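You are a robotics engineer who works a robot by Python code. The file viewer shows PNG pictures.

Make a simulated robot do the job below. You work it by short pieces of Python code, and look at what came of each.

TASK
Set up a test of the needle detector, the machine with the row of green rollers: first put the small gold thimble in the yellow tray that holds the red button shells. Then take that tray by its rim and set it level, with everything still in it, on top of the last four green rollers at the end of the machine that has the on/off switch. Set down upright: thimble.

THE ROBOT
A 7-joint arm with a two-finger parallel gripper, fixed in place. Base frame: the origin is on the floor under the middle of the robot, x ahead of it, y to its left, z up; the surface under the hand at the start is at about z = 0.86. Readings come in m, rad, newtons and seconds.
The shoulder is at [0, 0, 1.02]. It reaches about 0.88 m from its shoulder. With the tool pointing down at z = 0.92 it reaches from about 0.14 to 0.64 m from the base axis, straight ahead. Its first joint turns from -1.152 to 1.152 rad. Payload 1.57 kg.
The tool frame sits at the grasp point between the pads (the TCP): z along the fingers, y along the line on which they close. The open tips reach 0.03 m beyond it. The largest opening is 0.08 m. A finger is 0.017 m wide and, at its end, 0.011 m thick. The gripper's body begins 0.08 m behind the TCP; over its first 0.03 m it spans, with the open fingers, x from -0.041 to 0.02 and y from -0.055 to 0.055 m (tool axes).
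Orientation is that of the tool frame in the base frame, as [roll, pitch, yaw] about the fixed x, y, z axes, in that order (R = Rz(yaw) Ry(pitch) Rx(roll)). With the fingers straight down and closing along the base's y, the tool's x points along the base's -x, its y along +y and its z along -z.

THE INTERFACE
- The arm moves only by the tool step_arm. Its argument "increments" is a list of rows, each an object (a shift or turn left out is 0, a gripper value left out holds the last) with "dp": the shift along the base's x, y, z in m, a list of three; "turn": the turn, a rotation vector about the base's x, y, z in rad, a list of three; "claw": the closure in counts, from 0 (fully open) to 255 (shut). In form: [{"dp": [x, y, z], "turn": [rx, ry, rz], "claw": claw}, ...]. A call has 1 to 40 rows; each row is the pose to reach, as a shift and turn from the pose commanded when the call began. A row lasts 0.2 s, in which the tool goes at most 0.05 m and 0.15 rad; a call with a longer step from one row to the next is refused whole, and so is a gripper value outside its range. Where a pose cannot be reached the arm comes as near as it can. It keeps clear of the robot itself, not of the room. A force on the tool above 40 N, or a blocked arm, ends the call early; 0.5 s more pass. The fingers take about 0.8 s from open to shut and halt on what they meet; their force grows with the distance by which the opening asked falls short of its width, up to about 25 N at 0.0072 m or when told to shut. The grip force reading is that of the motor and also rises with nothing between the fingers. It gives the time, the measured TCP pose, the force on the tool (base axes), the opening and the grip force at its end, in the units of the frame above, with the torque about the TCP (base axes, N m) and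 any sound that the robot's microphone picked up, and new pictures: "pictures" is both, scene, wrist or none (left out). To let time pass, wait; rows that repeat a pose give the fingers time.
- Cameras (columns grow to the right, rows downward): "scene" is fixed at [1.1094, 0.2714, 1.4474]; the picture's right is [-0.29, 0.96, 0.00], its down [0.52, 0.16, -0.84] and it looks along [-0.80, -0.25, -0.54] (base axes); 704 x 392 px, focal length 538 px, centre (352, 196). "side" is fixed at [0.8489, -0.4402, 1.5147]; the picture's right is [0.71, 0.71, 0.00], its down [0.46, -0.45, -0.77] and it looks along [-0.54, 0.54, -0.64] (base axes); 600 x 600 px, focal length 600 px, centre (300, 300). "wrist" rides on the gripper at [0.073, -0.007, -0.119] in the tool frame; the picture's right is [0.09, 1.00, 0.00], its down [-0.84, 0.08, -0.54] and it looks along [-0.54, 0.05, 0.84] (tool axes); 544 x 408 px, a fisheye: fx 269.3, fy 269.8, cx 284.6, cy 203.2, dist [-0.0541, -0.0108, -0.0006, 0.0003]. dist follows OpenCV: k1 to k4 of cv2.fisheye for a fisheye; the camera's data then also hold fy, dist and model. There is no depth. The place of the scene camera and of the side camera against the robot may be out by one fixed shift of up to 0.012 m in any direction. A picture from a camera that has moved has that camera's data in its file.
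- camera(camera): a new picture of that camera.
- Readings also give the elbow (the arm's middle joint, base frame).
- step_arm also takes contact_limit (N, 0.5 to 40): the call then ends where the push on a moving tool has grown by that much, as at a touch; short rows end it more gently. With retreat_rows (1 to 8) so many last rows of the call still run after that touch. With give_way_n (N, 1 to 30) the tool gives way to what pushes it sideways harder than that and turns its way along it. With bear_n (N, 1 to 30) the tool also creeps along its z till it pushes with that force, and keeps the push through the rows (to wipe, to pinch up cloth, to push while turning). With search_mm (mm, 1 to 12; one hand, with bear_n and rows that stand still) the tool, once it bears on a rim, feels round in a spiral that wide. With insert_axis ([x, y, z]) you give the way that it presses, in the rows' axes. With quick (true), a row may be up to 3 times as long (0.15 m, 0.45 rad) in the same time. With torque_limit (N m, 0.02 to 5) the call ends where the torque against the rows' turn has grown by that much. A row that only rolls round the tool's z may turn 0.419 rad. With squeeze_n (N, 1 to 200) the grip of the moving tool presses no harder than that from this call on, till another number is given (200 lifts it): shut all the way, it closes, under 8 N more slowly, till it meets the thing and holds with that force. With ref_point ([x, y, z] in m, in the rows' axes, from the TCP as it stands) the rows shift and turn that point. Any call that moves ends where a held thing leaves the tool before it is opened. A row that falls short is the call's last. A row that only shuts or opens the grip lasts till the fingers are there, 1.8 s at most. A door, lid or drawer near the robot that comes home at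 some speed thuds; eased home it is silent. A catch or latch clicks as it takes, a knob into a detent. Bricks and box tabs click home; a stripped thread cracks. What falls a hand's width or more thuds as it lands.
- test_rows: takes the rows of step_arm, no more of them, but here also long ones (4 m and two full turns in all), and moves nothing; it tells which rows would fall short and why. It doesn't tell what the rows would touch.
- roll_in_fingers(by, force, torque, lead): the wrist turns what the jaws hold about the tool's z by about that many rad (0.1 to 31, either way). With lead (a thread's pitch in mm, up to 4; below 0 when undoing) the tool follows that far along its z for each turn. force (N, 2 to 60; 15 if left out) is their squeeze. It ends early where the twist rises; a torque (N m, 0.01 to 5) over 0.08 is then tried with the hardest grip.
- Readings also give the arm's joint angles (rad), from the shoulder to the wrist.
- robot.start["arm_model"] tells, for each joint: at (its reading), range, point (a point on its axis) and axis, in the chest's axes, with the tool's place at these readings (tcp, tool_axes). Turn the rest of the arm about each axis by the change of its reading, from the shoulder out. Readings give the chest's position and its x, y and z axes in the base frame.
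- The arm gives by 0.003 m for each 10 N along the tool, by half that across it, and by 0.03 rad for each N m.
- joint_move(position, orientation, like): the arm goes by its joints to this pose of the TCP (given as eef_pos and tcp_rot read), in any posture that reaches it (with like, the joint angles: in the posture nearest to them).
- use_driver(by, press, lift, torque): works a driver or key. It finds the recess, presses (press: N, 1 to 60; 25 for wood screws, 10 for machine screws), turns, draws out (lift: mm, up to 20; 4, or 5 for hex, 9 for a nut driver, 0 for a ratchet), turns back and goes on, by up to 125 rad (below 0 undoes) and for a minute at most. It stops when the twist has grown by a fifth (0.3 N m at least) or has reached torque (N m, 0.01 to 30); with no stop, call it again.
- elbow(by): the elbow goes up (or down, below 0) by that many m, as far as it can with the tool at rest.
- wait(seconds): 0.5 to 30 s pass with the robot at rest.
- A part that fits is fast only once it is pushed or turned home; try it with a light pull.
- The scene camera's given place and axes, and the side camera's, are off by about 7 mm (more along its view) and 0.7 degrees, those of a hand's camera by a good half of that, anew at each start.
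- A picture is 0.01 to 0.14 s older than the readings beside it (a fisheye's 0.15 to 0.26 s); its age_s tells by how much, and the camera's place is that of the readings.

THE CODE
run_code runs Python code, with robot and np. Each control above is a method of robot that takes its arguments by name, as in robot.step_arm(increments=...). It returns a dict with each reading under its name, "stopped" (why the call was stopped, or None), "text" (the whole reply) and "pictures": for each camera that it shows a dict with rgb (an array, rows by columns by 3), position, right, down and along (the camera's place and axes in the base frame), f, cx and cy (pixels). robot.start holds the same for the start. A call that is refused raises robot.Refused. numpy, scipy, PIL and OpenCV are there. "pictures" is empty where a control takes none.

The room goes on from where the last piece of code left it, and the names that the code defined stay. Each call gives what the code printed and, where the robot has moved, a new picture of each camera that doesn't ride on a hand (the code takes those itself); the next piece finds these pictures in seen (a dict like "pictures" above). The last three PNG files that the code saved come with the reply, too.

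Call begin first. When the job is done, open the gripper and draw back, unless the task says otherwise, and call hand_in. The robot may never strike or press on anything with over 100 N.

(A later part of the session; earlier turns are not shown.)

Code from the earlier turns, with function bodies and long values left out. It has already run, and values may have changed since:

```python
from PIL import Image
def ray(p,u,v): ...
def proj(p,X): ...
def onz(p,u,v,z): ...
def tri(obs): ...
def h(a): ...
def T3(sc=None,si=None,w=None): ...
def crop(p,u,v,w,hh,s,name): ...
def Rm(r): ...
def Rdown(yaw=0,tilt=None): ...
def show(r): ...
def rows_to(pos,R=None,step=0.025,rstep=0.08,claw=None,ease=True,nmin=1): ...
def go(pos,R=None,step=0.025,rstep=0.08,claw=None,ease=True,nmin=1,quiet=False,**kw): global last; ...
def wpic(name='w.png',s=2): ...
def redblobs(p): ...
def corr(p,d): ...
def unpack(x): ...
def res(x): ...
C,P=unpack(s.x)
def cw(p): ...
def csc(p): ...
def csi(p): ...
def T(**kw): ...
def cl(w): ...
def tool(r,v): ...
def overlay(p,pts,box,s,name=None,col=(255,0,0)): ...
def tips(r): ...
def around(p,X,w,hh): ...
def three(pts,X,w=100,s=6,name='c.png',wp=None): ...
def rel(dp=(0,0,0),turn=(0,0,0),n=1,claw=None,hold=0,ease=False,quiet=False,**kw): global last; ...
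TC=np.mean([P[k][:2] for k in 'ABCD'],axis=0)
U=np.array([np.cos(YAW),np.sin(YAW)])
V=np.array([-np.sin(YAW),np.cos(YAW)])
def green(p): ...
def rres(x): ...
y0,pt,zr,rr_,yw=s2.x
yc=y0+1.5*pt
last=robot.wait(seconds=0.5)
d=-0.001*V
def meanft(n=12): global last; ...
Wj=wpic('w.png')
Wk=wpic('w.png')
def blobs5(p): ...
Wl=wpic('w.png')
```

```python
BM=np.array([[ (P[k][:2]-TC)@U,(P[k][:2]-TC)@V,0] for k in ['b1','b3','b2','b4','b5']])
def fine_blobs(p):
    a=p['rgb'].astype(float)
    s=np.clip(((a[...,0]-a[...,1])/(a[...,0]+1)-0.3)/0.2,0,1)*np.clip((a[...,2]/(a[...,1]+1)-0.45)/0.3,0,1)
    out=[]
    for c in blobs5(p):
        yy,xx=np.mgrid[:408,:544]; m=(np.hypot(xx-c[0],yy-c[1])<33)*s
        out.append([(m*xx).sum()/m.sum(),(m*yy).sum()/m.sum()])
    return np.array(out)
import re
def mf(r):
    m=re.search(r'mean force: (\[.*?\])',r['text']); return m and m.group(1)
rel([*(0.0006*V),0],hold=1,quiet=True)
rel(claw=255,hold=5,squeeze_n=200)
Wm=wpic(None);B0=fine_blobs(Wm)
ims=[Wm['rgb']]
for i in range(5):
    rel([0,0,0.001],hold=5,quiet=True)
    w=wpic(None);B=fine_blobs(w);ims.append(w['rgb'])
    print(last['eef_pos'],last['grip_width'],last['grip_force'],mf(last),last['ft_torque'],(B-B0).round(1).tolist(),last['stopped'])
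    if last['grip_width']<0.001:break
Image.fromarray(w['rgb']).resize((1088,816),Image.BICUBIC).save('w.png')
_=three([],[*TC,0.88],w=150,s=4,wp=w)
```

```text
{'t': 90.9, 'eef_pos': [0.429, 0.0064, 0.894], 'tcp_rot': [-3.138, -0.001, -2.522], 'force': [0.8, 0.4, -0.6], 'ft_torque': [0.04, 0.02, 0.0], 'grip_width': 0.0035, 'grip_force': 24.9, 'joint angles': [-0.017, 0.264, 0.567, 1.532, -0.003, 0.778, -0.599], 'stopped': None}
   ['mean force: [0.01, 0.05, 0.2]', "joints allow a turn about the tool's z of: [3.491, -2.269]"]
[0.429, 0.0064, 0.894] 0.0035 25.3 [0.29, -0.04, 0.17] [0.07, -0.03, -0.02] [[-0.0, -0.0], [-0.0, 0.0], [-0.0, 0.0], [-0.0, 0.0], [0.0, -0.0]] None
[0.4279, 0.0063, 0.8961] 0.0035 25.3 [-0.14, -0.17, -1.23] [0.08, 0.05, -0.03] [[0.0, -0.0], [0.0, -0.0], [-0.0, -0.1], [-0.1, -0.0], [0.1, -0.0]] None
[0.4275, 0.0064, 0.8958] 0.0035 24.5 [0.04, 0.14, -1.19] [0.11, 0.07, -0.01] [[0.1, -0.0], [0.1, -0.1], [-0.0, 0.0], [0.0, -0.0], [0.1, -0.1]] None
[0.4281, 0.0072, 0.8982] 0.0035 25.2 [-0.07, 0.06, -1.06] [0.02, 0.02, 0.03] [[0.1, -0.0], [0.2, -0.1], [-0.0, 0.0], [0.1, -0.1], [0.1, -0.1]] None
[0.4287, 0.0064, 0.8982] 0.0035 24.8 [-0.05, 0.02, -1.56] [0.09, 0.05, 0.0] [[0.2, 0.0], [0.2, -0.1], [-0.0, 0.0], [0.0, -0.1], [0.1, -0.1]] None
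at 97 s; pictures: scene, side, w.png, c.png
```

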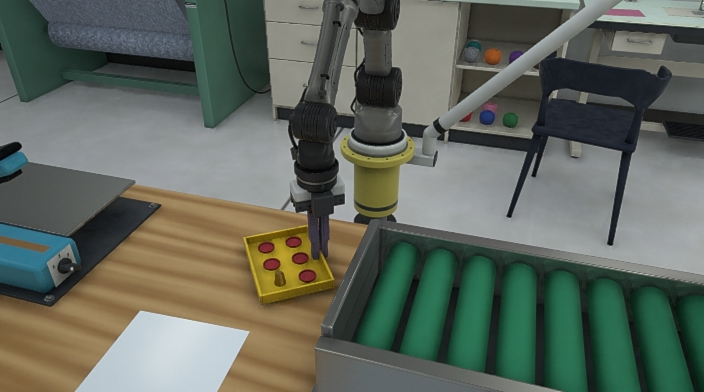

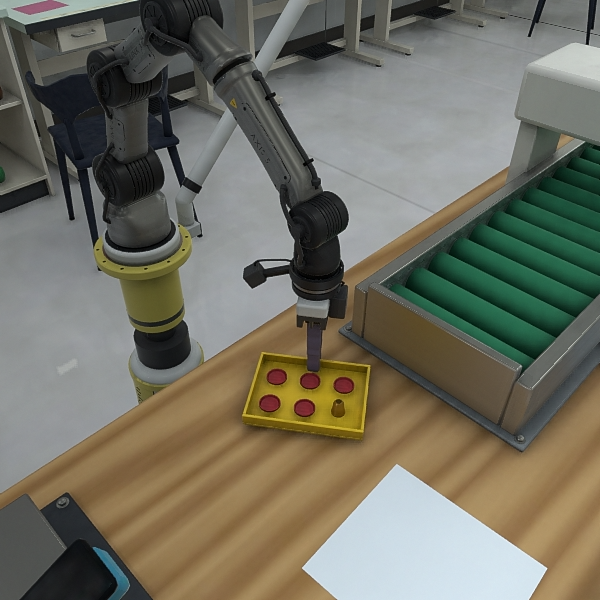

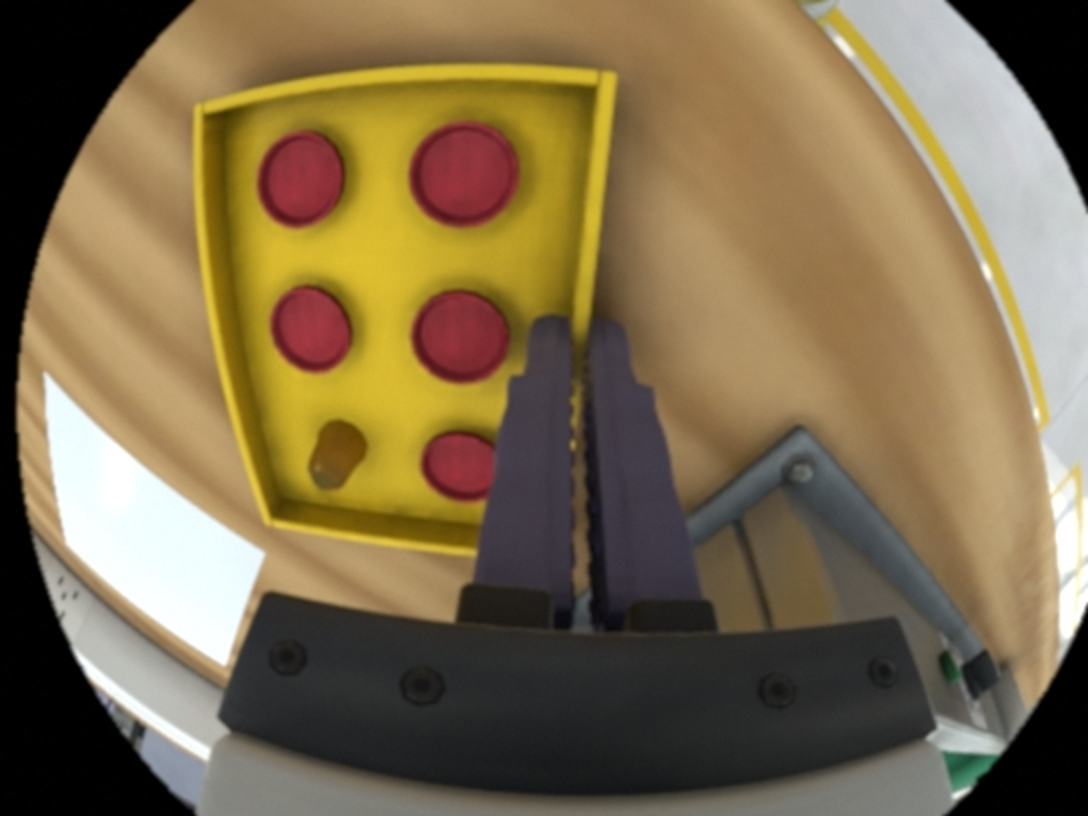

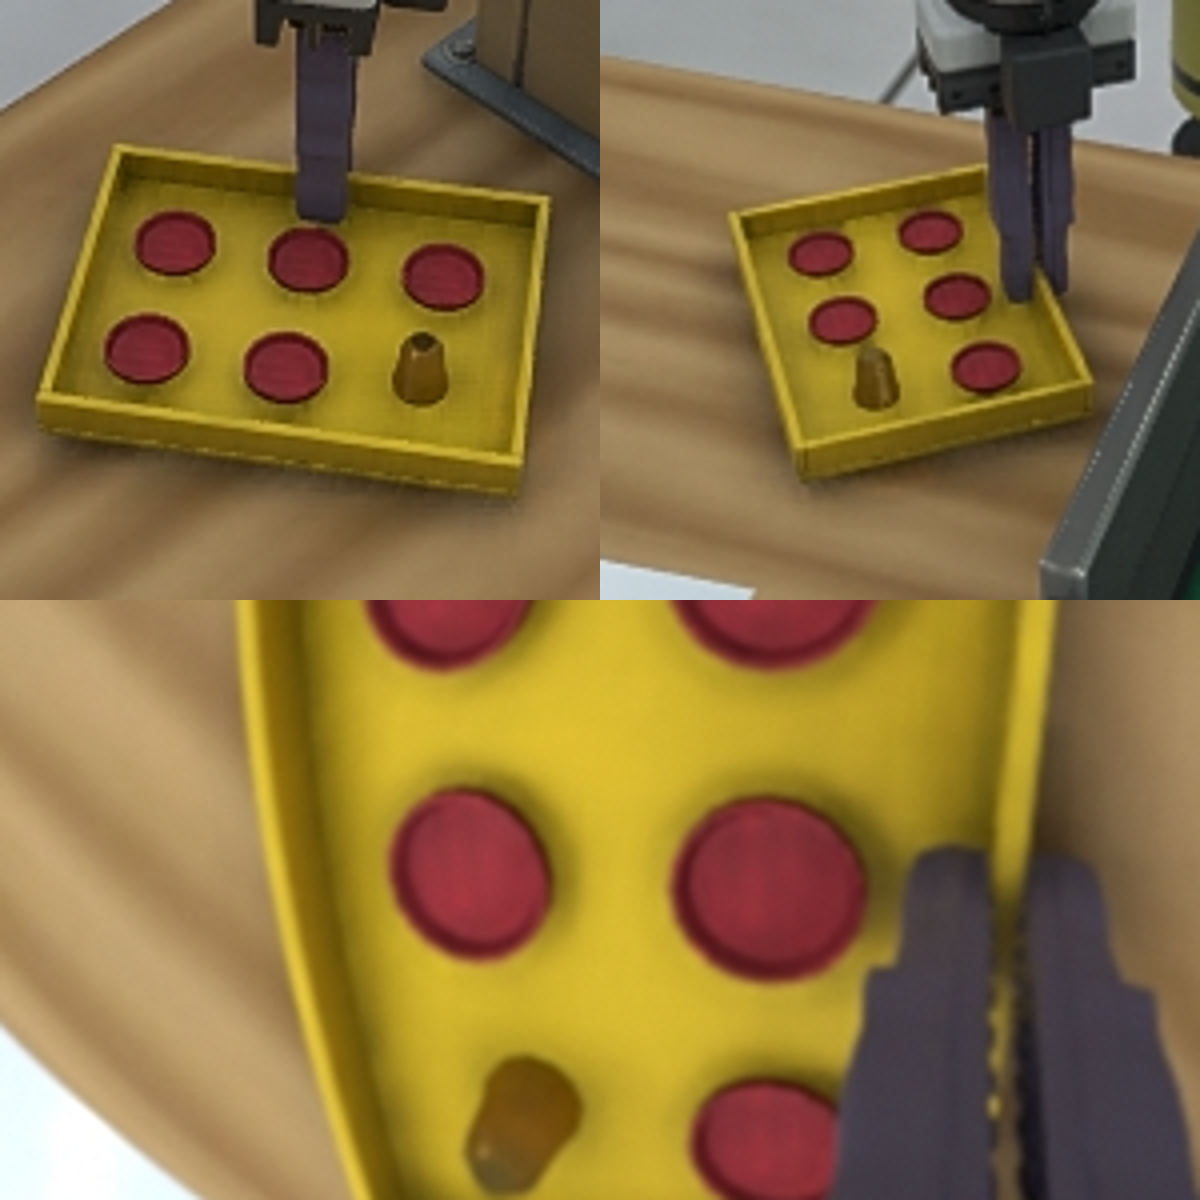

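```python
def chk(tag=''):
    global w
    w=wpic(None)
    try: D=(fine_blobs(w)-B0).round(1).tolist()
    except Exception as e: D=str(e)
    print(tag,last['t'],last['eef_pos'],last['grip_width'],last['grip_force'],mf(last),D,last['stopped'])
    return last['grip_width']>0.002 and not last['stopped']
last=robot.wait(seconds=8);ok=chk('wait')
if ok: rel([*(-0.02*V),0],n=8,ease=True,hold=3,quiet=True);ok=chk('side')
if ok: rel([*(0.02*V),0],n=8,ease=True,hold=3,quiet=True);ok=chk('back')
if ok: rel([0,0,0.004],n=3,ease=True,hold=3,quiet=True);ok=chk('up')
Image.fromarray(w['rgb']).resize((1088,816),Image.BICUBIC).save('w.png')
```

```text
wait 105.4 [0.4287, 0.0064, 0.8982] 0.0035 24.5 [0.05, -0.01, -1.37] [[0.2, -0.0], [0.2, -0.2], [-0.0, 0.0], [-0.0, -0.1], [0.1, -0.2]] None
side 107.7 [0.4399, -0.0093, 0.8985] 0.0035 25.4 [0.08, -0.2, -1.02] [[0.3, -0.0], [0.2, -0.2], [0.1, 0.0], [0.1, -0.1], [0.1, -0.2]] None
back 110.0 [0.4285, 0.0067, 0.8988] 0.0035 24.8 [-0.1, -0.32, -1.2] [[0.3, -0.0], [0.2, -0.2], [0.0, 0.0], [0.0, -0.1], [0.1, -0.2]] None
up 111.3 [0.4277, 0.0065, 0.9022] 0.0035 24.9 [0.33, -0.42, -1.01] [[0.3, -0.0], [0.2, -0.2], [0.0, -0.0], [0.1, -0.2], [0.1, -0.1]] None
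at 111 s; pictures: scene, side, w.png
```

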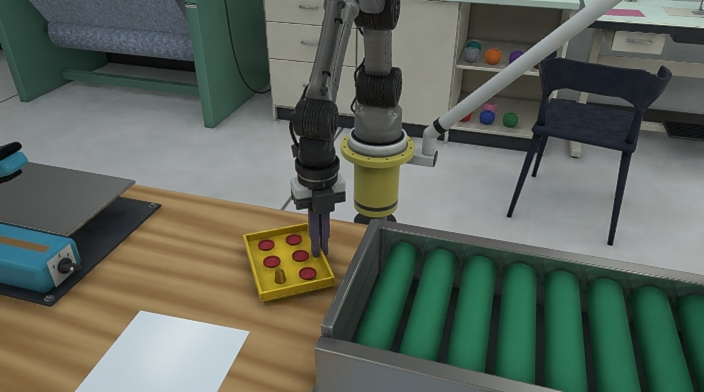

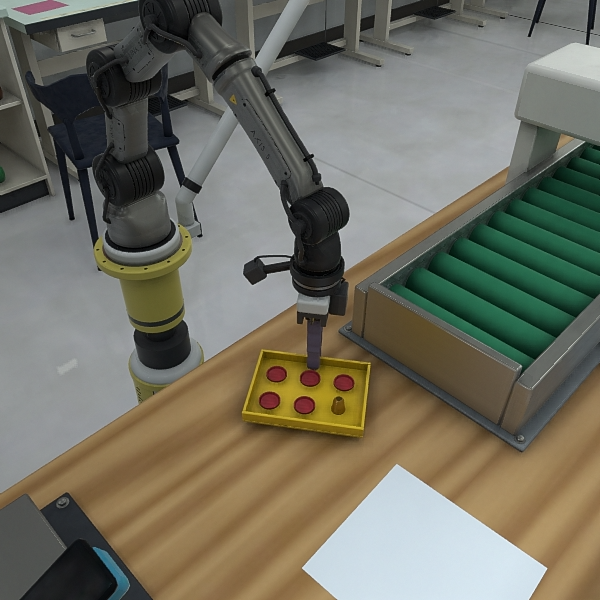

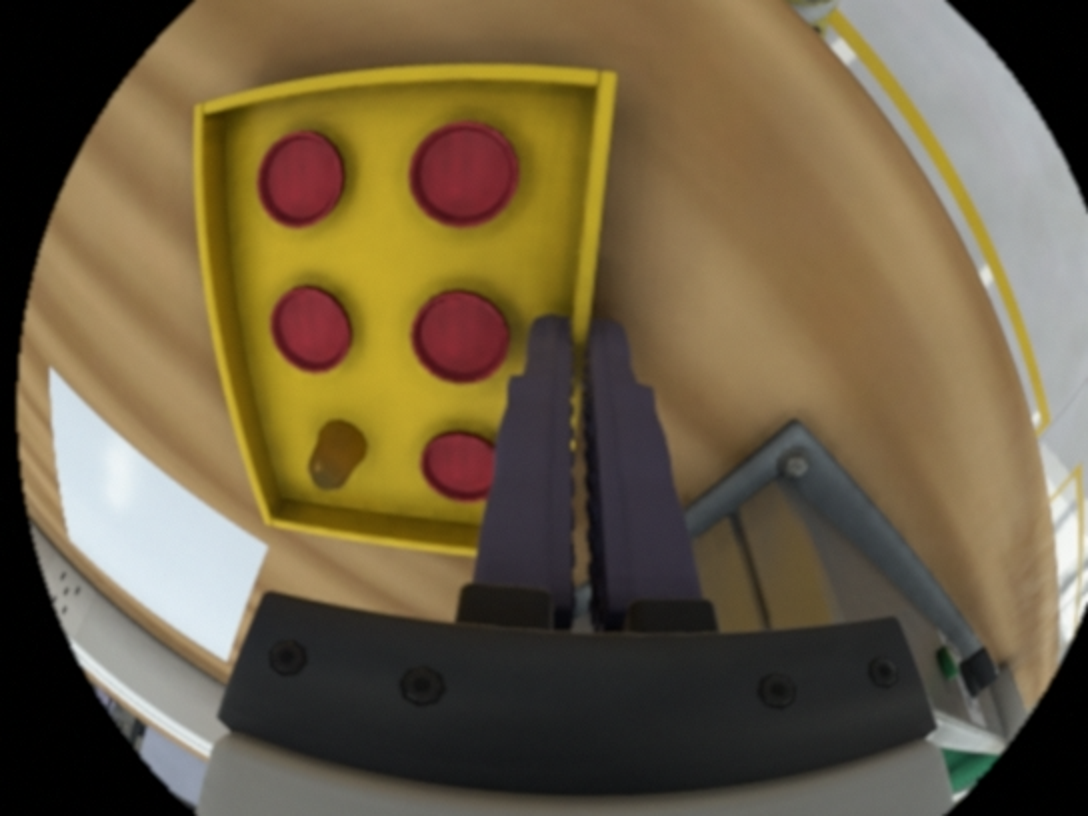

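```python
last=robot.step_arm(increments=[{'dp':[0,0,z]} for z in [-0.002,-0.004,-0.004,0,0,-0.004,-0.004,0,0,0,0]]);ok=chk('bob')
if ok: rel(turn=[0,0,-0.08],n=5,ease=True,hold=2,quiet=True);ok=chk('turn')
if ok: rel(turn=[0,0,0.08],n=5,ease=True,hold=2,quiet=True);ok=chk('turnback')
for dz in [0.005,0.007,0.01]:
    if ok: rel([0,0,dz],n=6,ease=True,hold=3,quiet=True);ok=chk('up')
Image.fromarray(w['rgb']).resize((1088,816),Image.BICUBIC).save('w.png')
```

```text
bob 113.6 [0.4276, 0.0061, 0.9023] 0.0035 25.4 [0.29, -0.34, -1.15] [[0.3, -0.0], [0.2, -0.2], [0.0, 0.0], [0.0, -0.1], [0.1, -0.2]] None
turn 115.1 [0.4274, 0.0064, 0.9021] 0.0035 24.7 [-0.02, 0.4, -1.16] [[0.3, -0.0], [0.2, -0.2], [-0.0, -0.1], [-0.0, -0.1], [0.2, -0.2]] None
turnback 117.0 [0.4275, 0.0061, 0.9023] 0.0035 24.5 [0.04, -0.03, -1.49] [[0.3, -0.0], [0.2, -0.2], [0.0, 0.0], [0.0, -0.1], [0.1, -0.2]] None
up 118.8 [0.4284, 0.0087, 0.9073] 0.0035 25.0 [0.05, 0.16, -1.17] [[0.3, -0.0], [0.2, -0.2], [0.0, -0.0], [0.0, -0.1], [0.1, -0.1]] None
up 120.7 [0.4277, 0.0066, 0.9148] 0.0035 25.4 [-0.16, 0.14, -1.33] [[0.3, -0.0], [0.2, -0.1], [0.0, -0.0], [0.0, -0.1], [0.1, -0.2]] None
up 122.6 [0.4285, 0.0073, 0.9252] 0.0035 25.1 [-0.26, -0.25, -1.26] [[0.3, -0.1], [0.2, -0.2], [0.0, -0.0], [0.1, -0.1], [0.1, -0.1]] None
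at 123 s; pictures: scene, side, w.png
```

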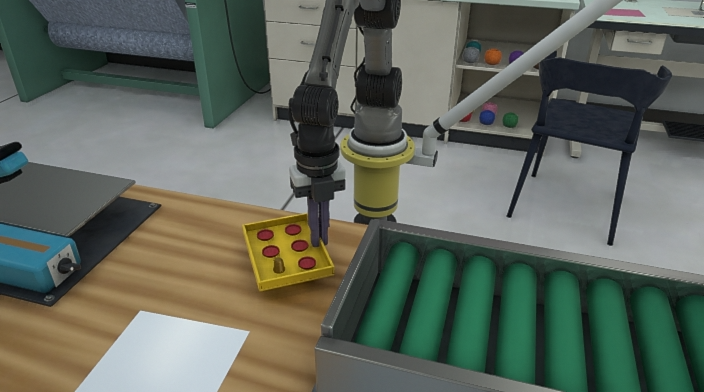

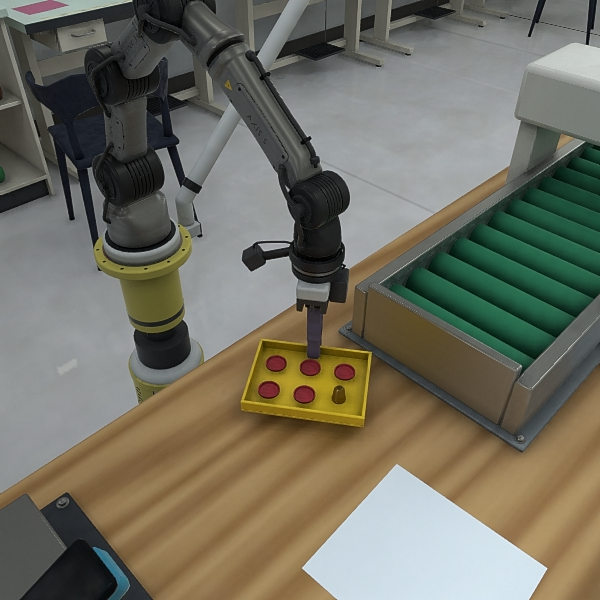

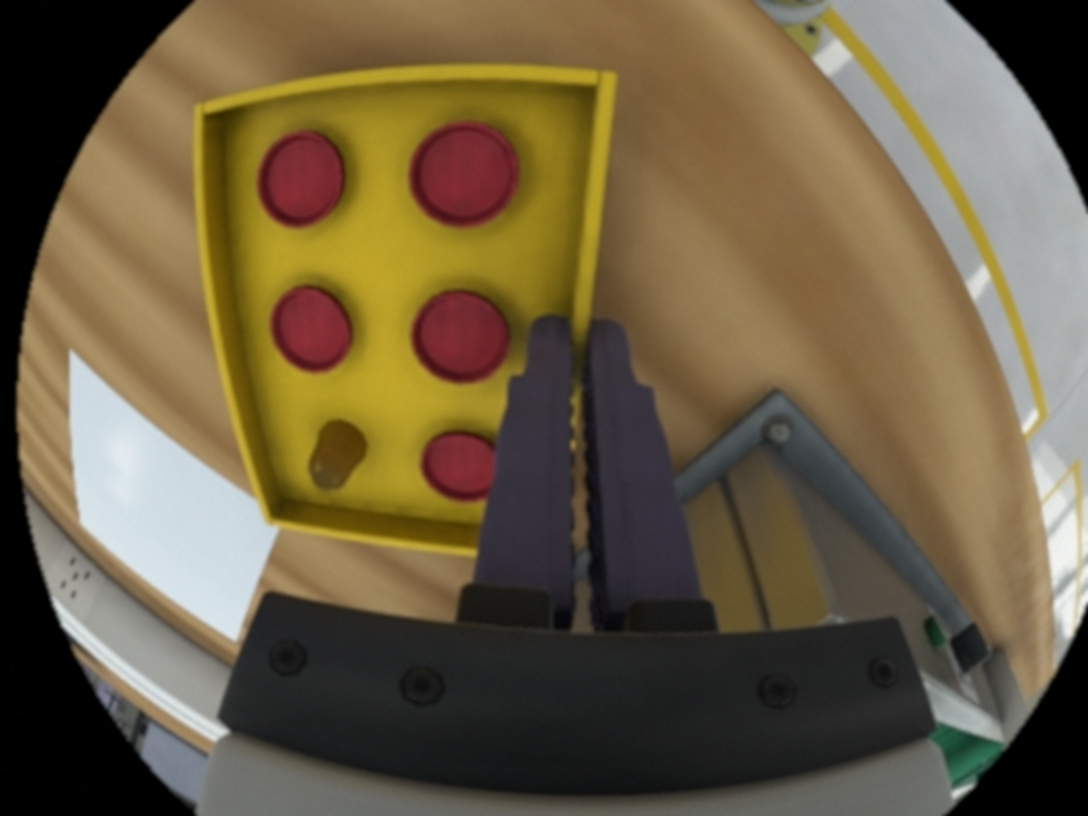

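```python
go([0.50,-0.03,0.925],Rdown(np.pi/2),step=0.005,rstep=0.04,quiet=True);last=robot.wait(seconds=0.5);ok=chk('turn')
if ok:
    go([0.502,-0.03,1.03],Rdown(np.pi/2),step=0.006,quiet=True);last=robot.wait(seconds=0.5);ok=chk('up')
show(last)
Image.fromarray(w['rgb']).resize((1088,816),Image.BICUBIC).save('w.png')
```

```text
turn 130.5 [0.4996, -0.0299, 0.9255] 0.0035 24.9 [-0.09, -0.49, -0.64] [[0.2, -0.0], [0.2, -0.1], [-0.0, 0.0], [-0.0, -0.0], [-0.0, -0.2]] None
up 136.6 [0.5009, -0.0292, 1.0293] 0.0035 24.7 [-0.2, -0.16, -1.45] operands could not be broadcast together with shapes (6,2) (5,2)  None
{'t': 136.6, 'eef_pos': [0.5009, -0.0292, 1.0293], 'tcp_rot': [3.14, -0.001, -1.571], 'force': [-0.5, 0.1, -1.6], 'ft_torque': [-0.01, 0.05, 0.01], 'grip_width': 0.0035, 'grip_force': 24.7, 'joint angles': [0.059, 0.419, 0.291, 1.169, -0.002, 1.265, -1.627], 'stopped': None}
   ['mean force: [-0.2, -0.16, -1.45]']
at 137 s; pictures: scene, side, w.png
```

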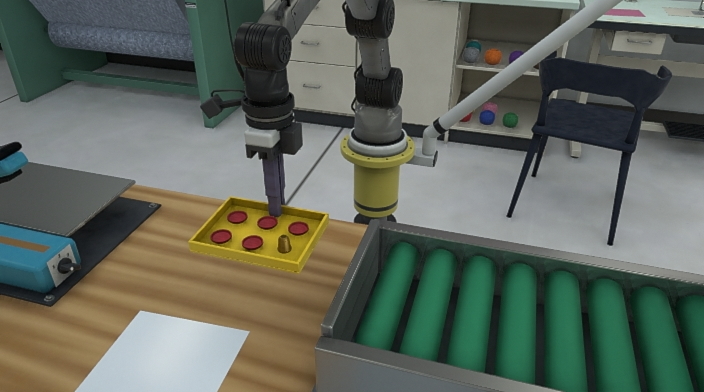

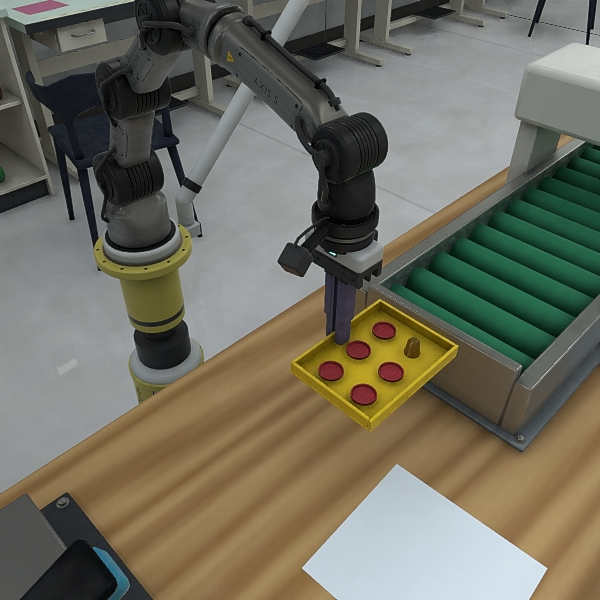

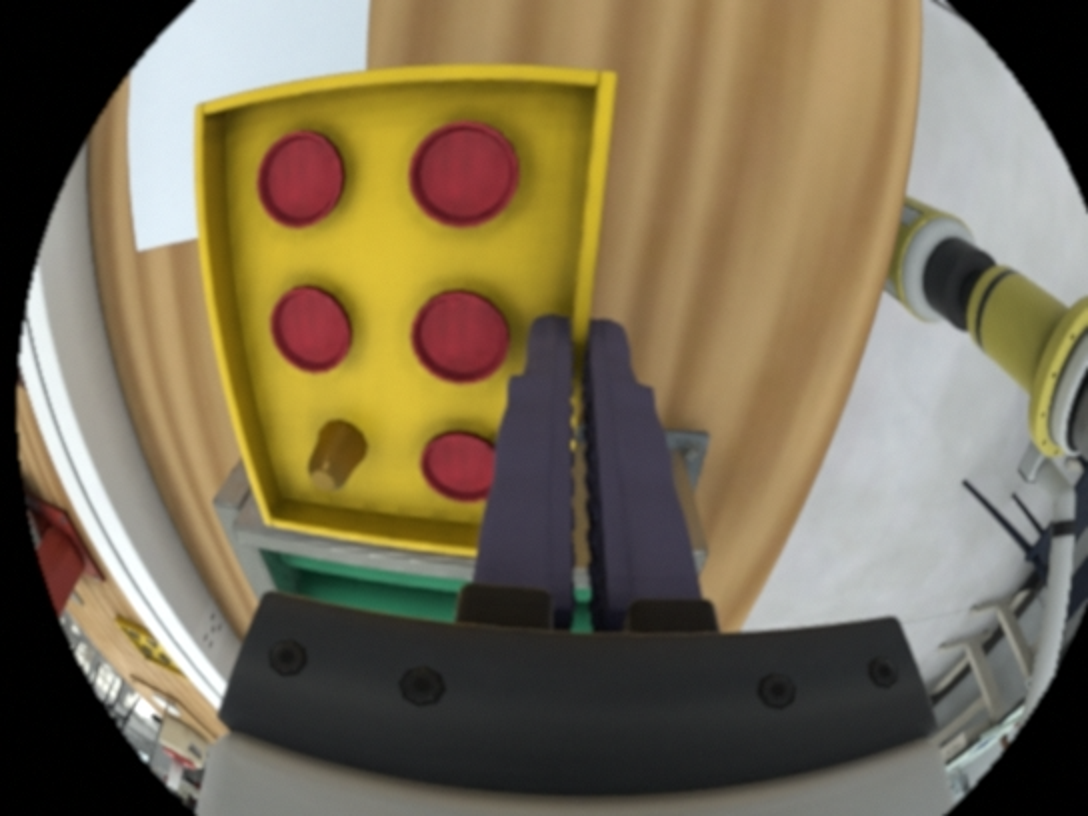

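```python
def blobs5(p):
    b=[x[0] for x in redblobs(p) if x[1]>300]
    return np.array([min(b,key=lambda q:np.linalg.norm(q-c)) for c in B0])
go([0.502,0.244,1.03],Rdown(np.pi/2),step=0.0105,quiet=True);last=robot.wait(seconds=0.5);ok=chk('over')
if ok:
    go([0.502,0.244,0.998],Rdown(np.pi/2),step=0.005,quiet=True);last=robot.wait(seconds=0.5);ok=chk('down')
show(last)
Image.fromarray(w['rgb']).resize((1088,816),Image.BICUBIC).save('w.png')
pts=[[0.56+sx*0.06,yc+sy*0.08,z] for sx in(-1,1) for sy in (-1,1) for z in (zr+rr_,last['eef_pos'][2]-0.0135)]
_=three(pts,[0.56,0.246,0.96],w=200,s=3,wp=w)
```

```text
over 145.3 [0.5026, 0.2431, 1.031] 0.0035 24.6 [0.04, -0.13, -1.33] [[0.2, -0.0], [0.2, -0.2], [0.0, -0.1], [-0.0, -0.0], [-0.0, -0.2]] None
down 148.1 [0.5026, 0.2442, 0.997] 0.0035 25.0 [-0.15, 0.23, -1.26] [[0.2, -0.0], [0.2, -0.2], [-0.0, -0.0], [0.0, -0.0], [0.1, -0.2]] None
{'t': 148.1, 'eef_pos': [0.5026, 0.2442, 0.997], 'tcp_rot': [-3.14, 0.001, -1.574], 'force': [-0.2, 0.6, -1.5], 'ft_torque': [0.0, 0.07, -0.01], 'grip_width': 0.0035, 'grip_force': 25.0, 'joint angles': [-0.454, 0.639, 0.234, 0.96, -0.002, 1.309, -1.115], 'stopped': None}
   ['mean force: [-0.15, 0.23, -1.26]']
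at 148 s; pictures: scene, side, w.png, c.png
```

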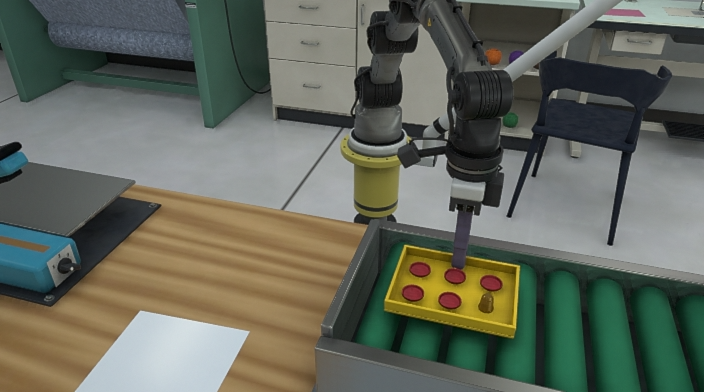

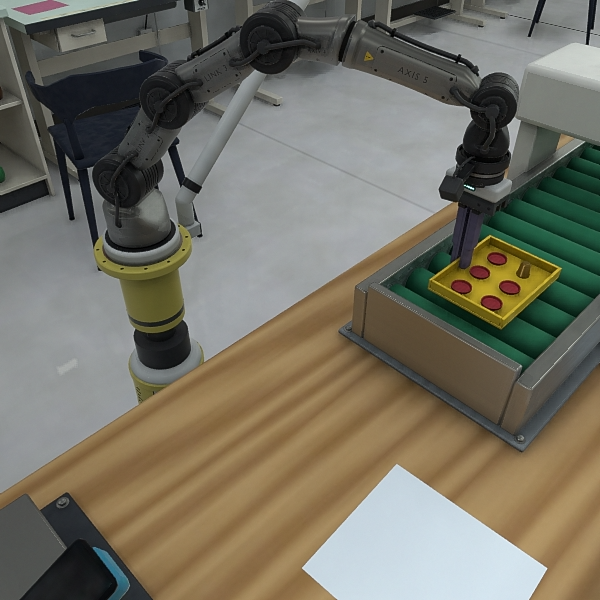

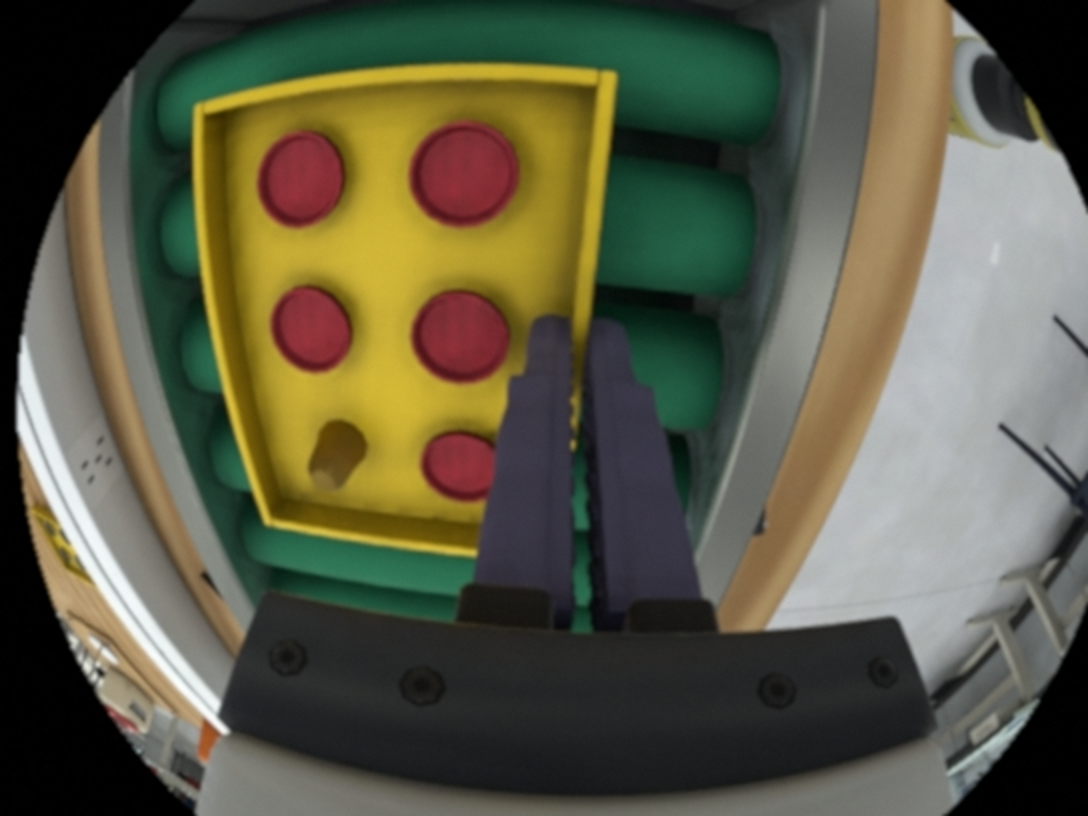

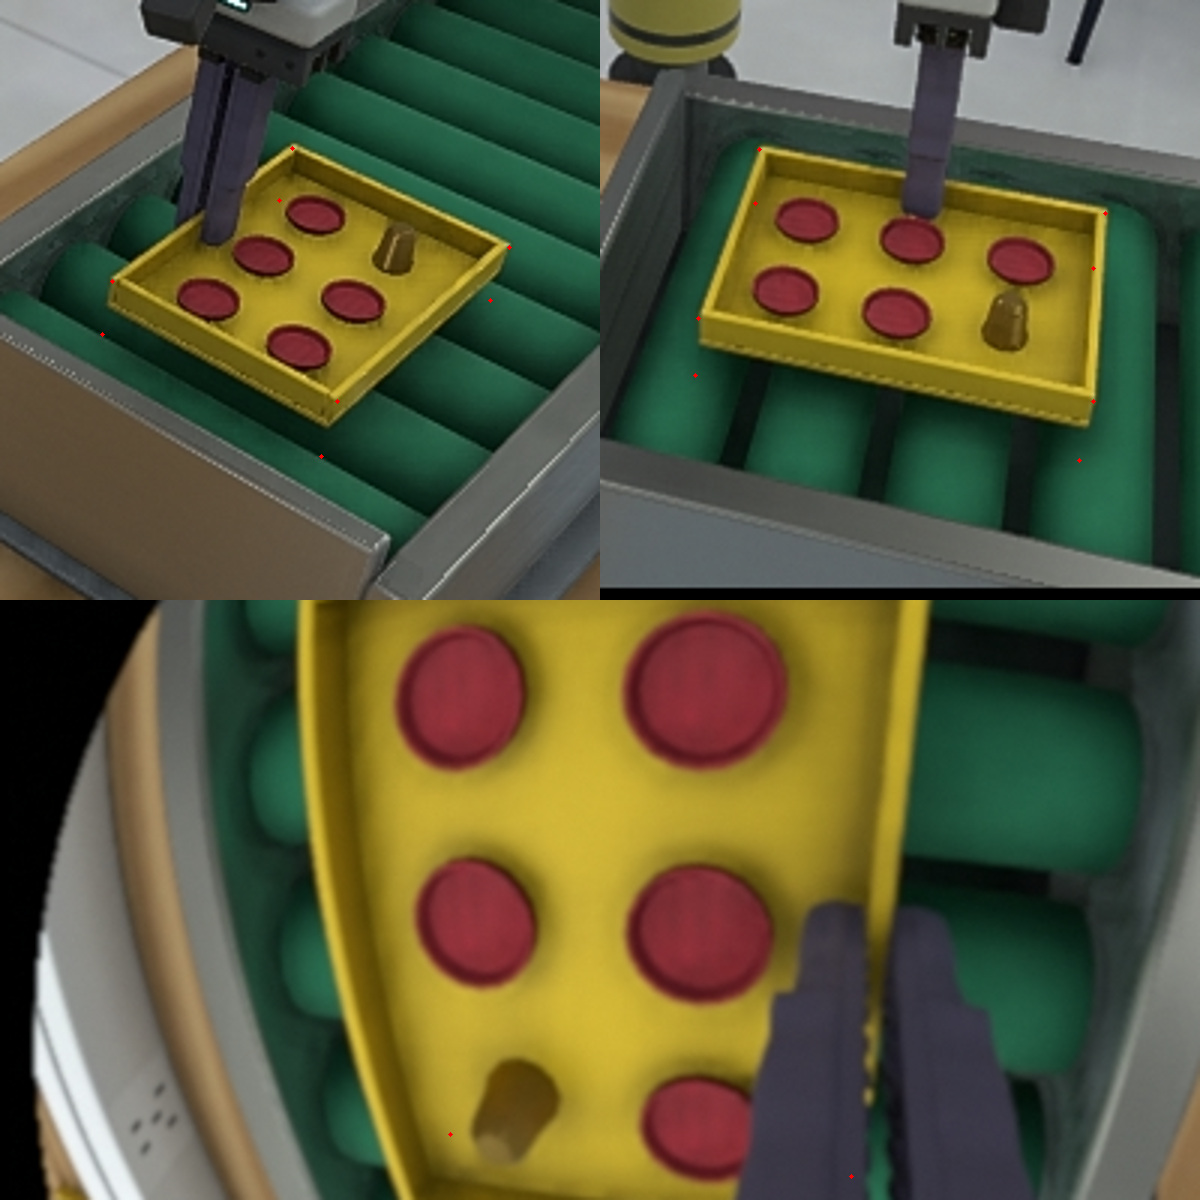

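```python
rel([0,0.001,-0.008],n=5,ease=True,contact_limit=2.5)
if not last['stopped']: rel([0,0,-0.016],n=20,contact_limit=2.0)
last=robot.wait(seconds=1.5);ok=chk('set');show(last)
Image.fromarray(w['rgb']).resize((1088,816),Image.BICUBIC).save('w.png')
_=three(pts[::2],[0.56,0.246,0.96],w=200,s=3,wp=w)
```

```text
{'t': 149.4, 'eef_pos': [0.5037, 0.2454, 0.9894], 'tcp_rot': [-3.14, 0.001, -1.574], 'force': [0.7, 0.4, -1.4], 'ft_torque': [0.01, 0.03, 0.0], 'grip_width': 0.0035, 'grip_force': 25.4, 'joint angles': [-0.456, 0.642, 0.243, 0.967, -0.002, 1.288, -1.114], 'stopped': None}
   ["joints allow a turn about the tool's z of: [4.014, -1.745]"]
{'t': 153.2, 'eef_pos': [0.5019, 0.2445, 0.9787], 'tcp_rot': [-3.138, 0.001, -1.574], 'force': [-0.2, 0.2, -0.5], 'ft_torque': [-0.01, 0.06, 0.02], 'grip_width': 0.0035, 'grip_force': 24.2, 'joint angles': [-0.456, 0.641, 0.258, 0.981, -0.002, 1.257, -1.112], 'stopped': "stopped in row 16: the force on the tool changed by as much as was asked; the commanded pose now lies on the row's line, as far along as the tool got"}
   ["joints allow a turn about the tool's z of: [4.014, -1.745]", "stopped in row 16: the force on the tool changed by as much as was asked; the commanded pose now lies on the row's line, as far along as the tool got"]
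set 154.7 [0.5019, 0.2445, 0.9787] 0.0035 25.4 [0.2, 0.27, -0.08] [[-0.0, 0.0], [0.0, 0.0], [-0.1, -0.0], [-0.1, 0.0], [0.1, -0.1]] None
{'t': 154.7, 'eef_pos': [0.5019, 0.2445, 0.9787], 'tcp_rot': [-3.138, 0.001, -1.574], 'force': [0.2, -0.5, -0.1], 'ft_torque': [-0.06, 0.01, -0.02], 'grip_width': 0.0035, 'grip_force': 25.4, 'joint angles': [-0.456, 0.642, 0.258, 0.981, -0.002, 1.258, -1.112], 'stopped': None}
   ['mean force: [0.2, 0.27, -0.08]']
at 155 s; pictures: scene, side, w.png, c.png
```

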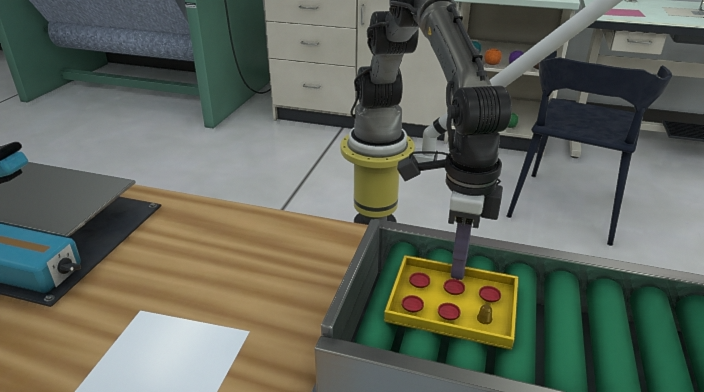

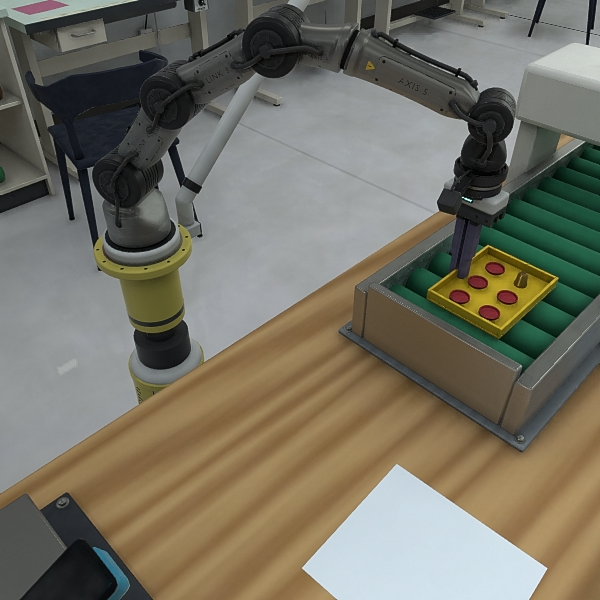

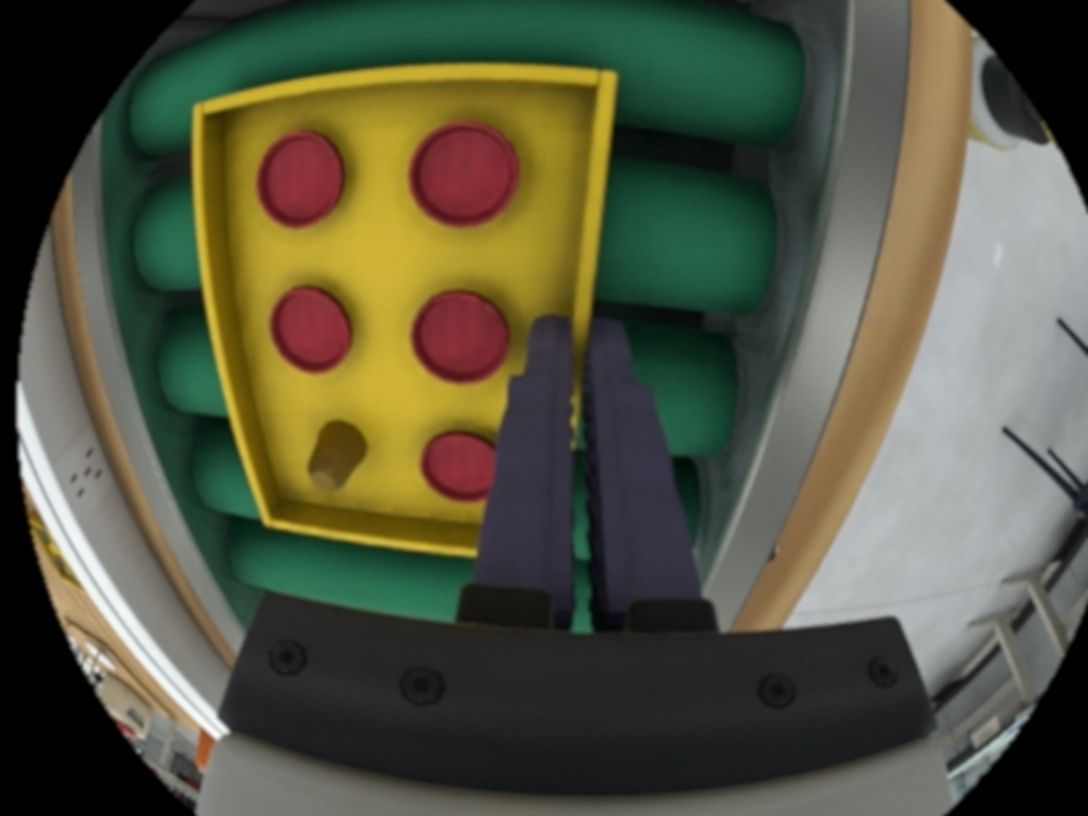

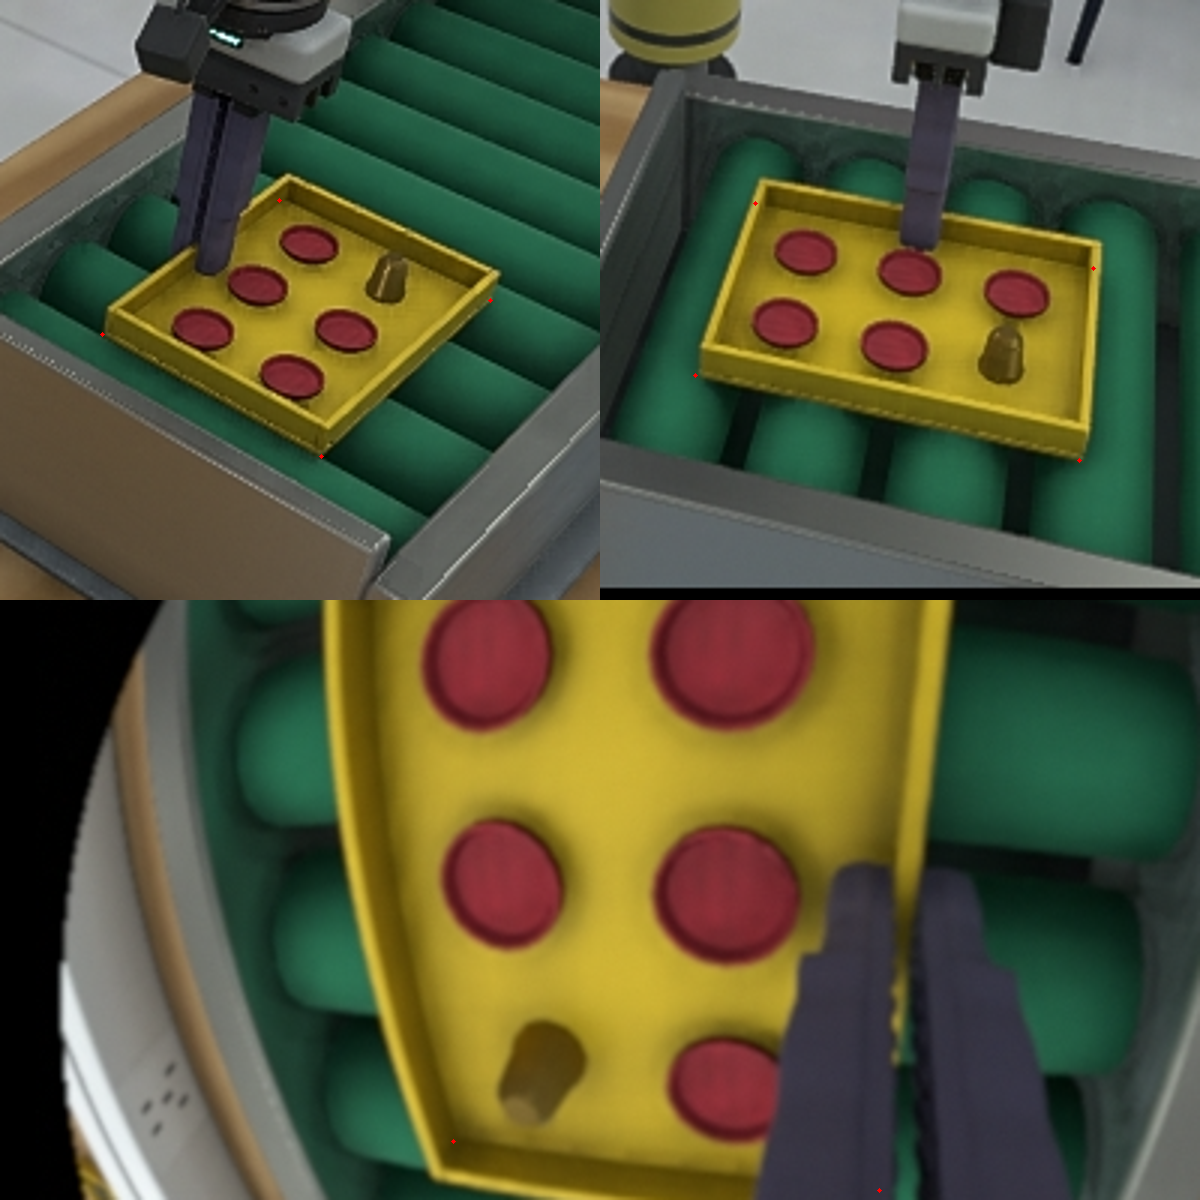

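```python
rel(claw=cl(0.0095),hold=5)
chk('open')
rel([0,0,0.022],n=10,ease=True,contact_limit=3)
rel([0,0,0.05],n=6,ease=True,hold=2)
Wn=wpic('w.png')
_=three(pts[::2],[0.56,0.246,0.96],w=200,s=3,wp=Wn)
```

```text
{'t': 156.5, 'eef_pos': [0.5019, 0.2445, 0.9787], 'tcp_rot': [-3.138, 0.001, -1.574], 'force': [-0.7, 0.6, 0.3], 'ft_torque': [0.01, 0.01, -0.02], 'grip_width': 0.0085, 'grip_force': 0.0, 'joint angles': [-0.456, 0.642, 0.258, 0.981, -0.002, 1.258, -1.112], 'stopped': None}
   ['mean force: [0.29, -0.06, 0.03]', "joints allow a turn about the tool's z of: [4.014, -1.745]"]
open 156.5 [0.5019, 0.2445, 0.9787] 0.0085 0.0 [0.29, -0.06, 0.03] [[0.0, 0.0], [0.0, -0.0], [-0.0, -0.1], [-1.8, -0.2], [-3.3, -1.0]] None
{'t': 158.8, 'eef_pos': [0.5023, 0.2454, 0.9995], 'tcp_rot': [-3.138, 0.001, -1.574], 'force': [-0.3, 0.8, -0.1], 'ft_torque': [0.01, -0.02, 0.02], 'grip_width': 0.0085, 'grip_force': 0.1, 'joint angles': [-0.456, 0.639, 0.23, 0.956, -0.002, 1.314, -1.112], 'stopped': None}
   ["joints allow a turn about the tool's z of: [4.014, -1.745]"]
{'t': 160.5, 'eef_pos': [0.5028, 0.2454, 1.0496], 'tcp_rot': [-3.138, 0.001, -1.574], 'force': [0.3, 0.0, 0.2], 'ft_torque': [0.03, 0.01, -0.01], 'grip_width': 0.0085, 'grip_force': 0.1, 'joint angles': [-0.456, 0.66, 0.15, 0.864, -0.002, 1.464, -1.114], 'stopped': None}
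   ['mean force: [0.18, -0.14, 0.01]', "joints allow a turn about the tool's z of: [4.014, -1.745]"]
at 161 s; pictures: scene, side, w.png, c.png
```

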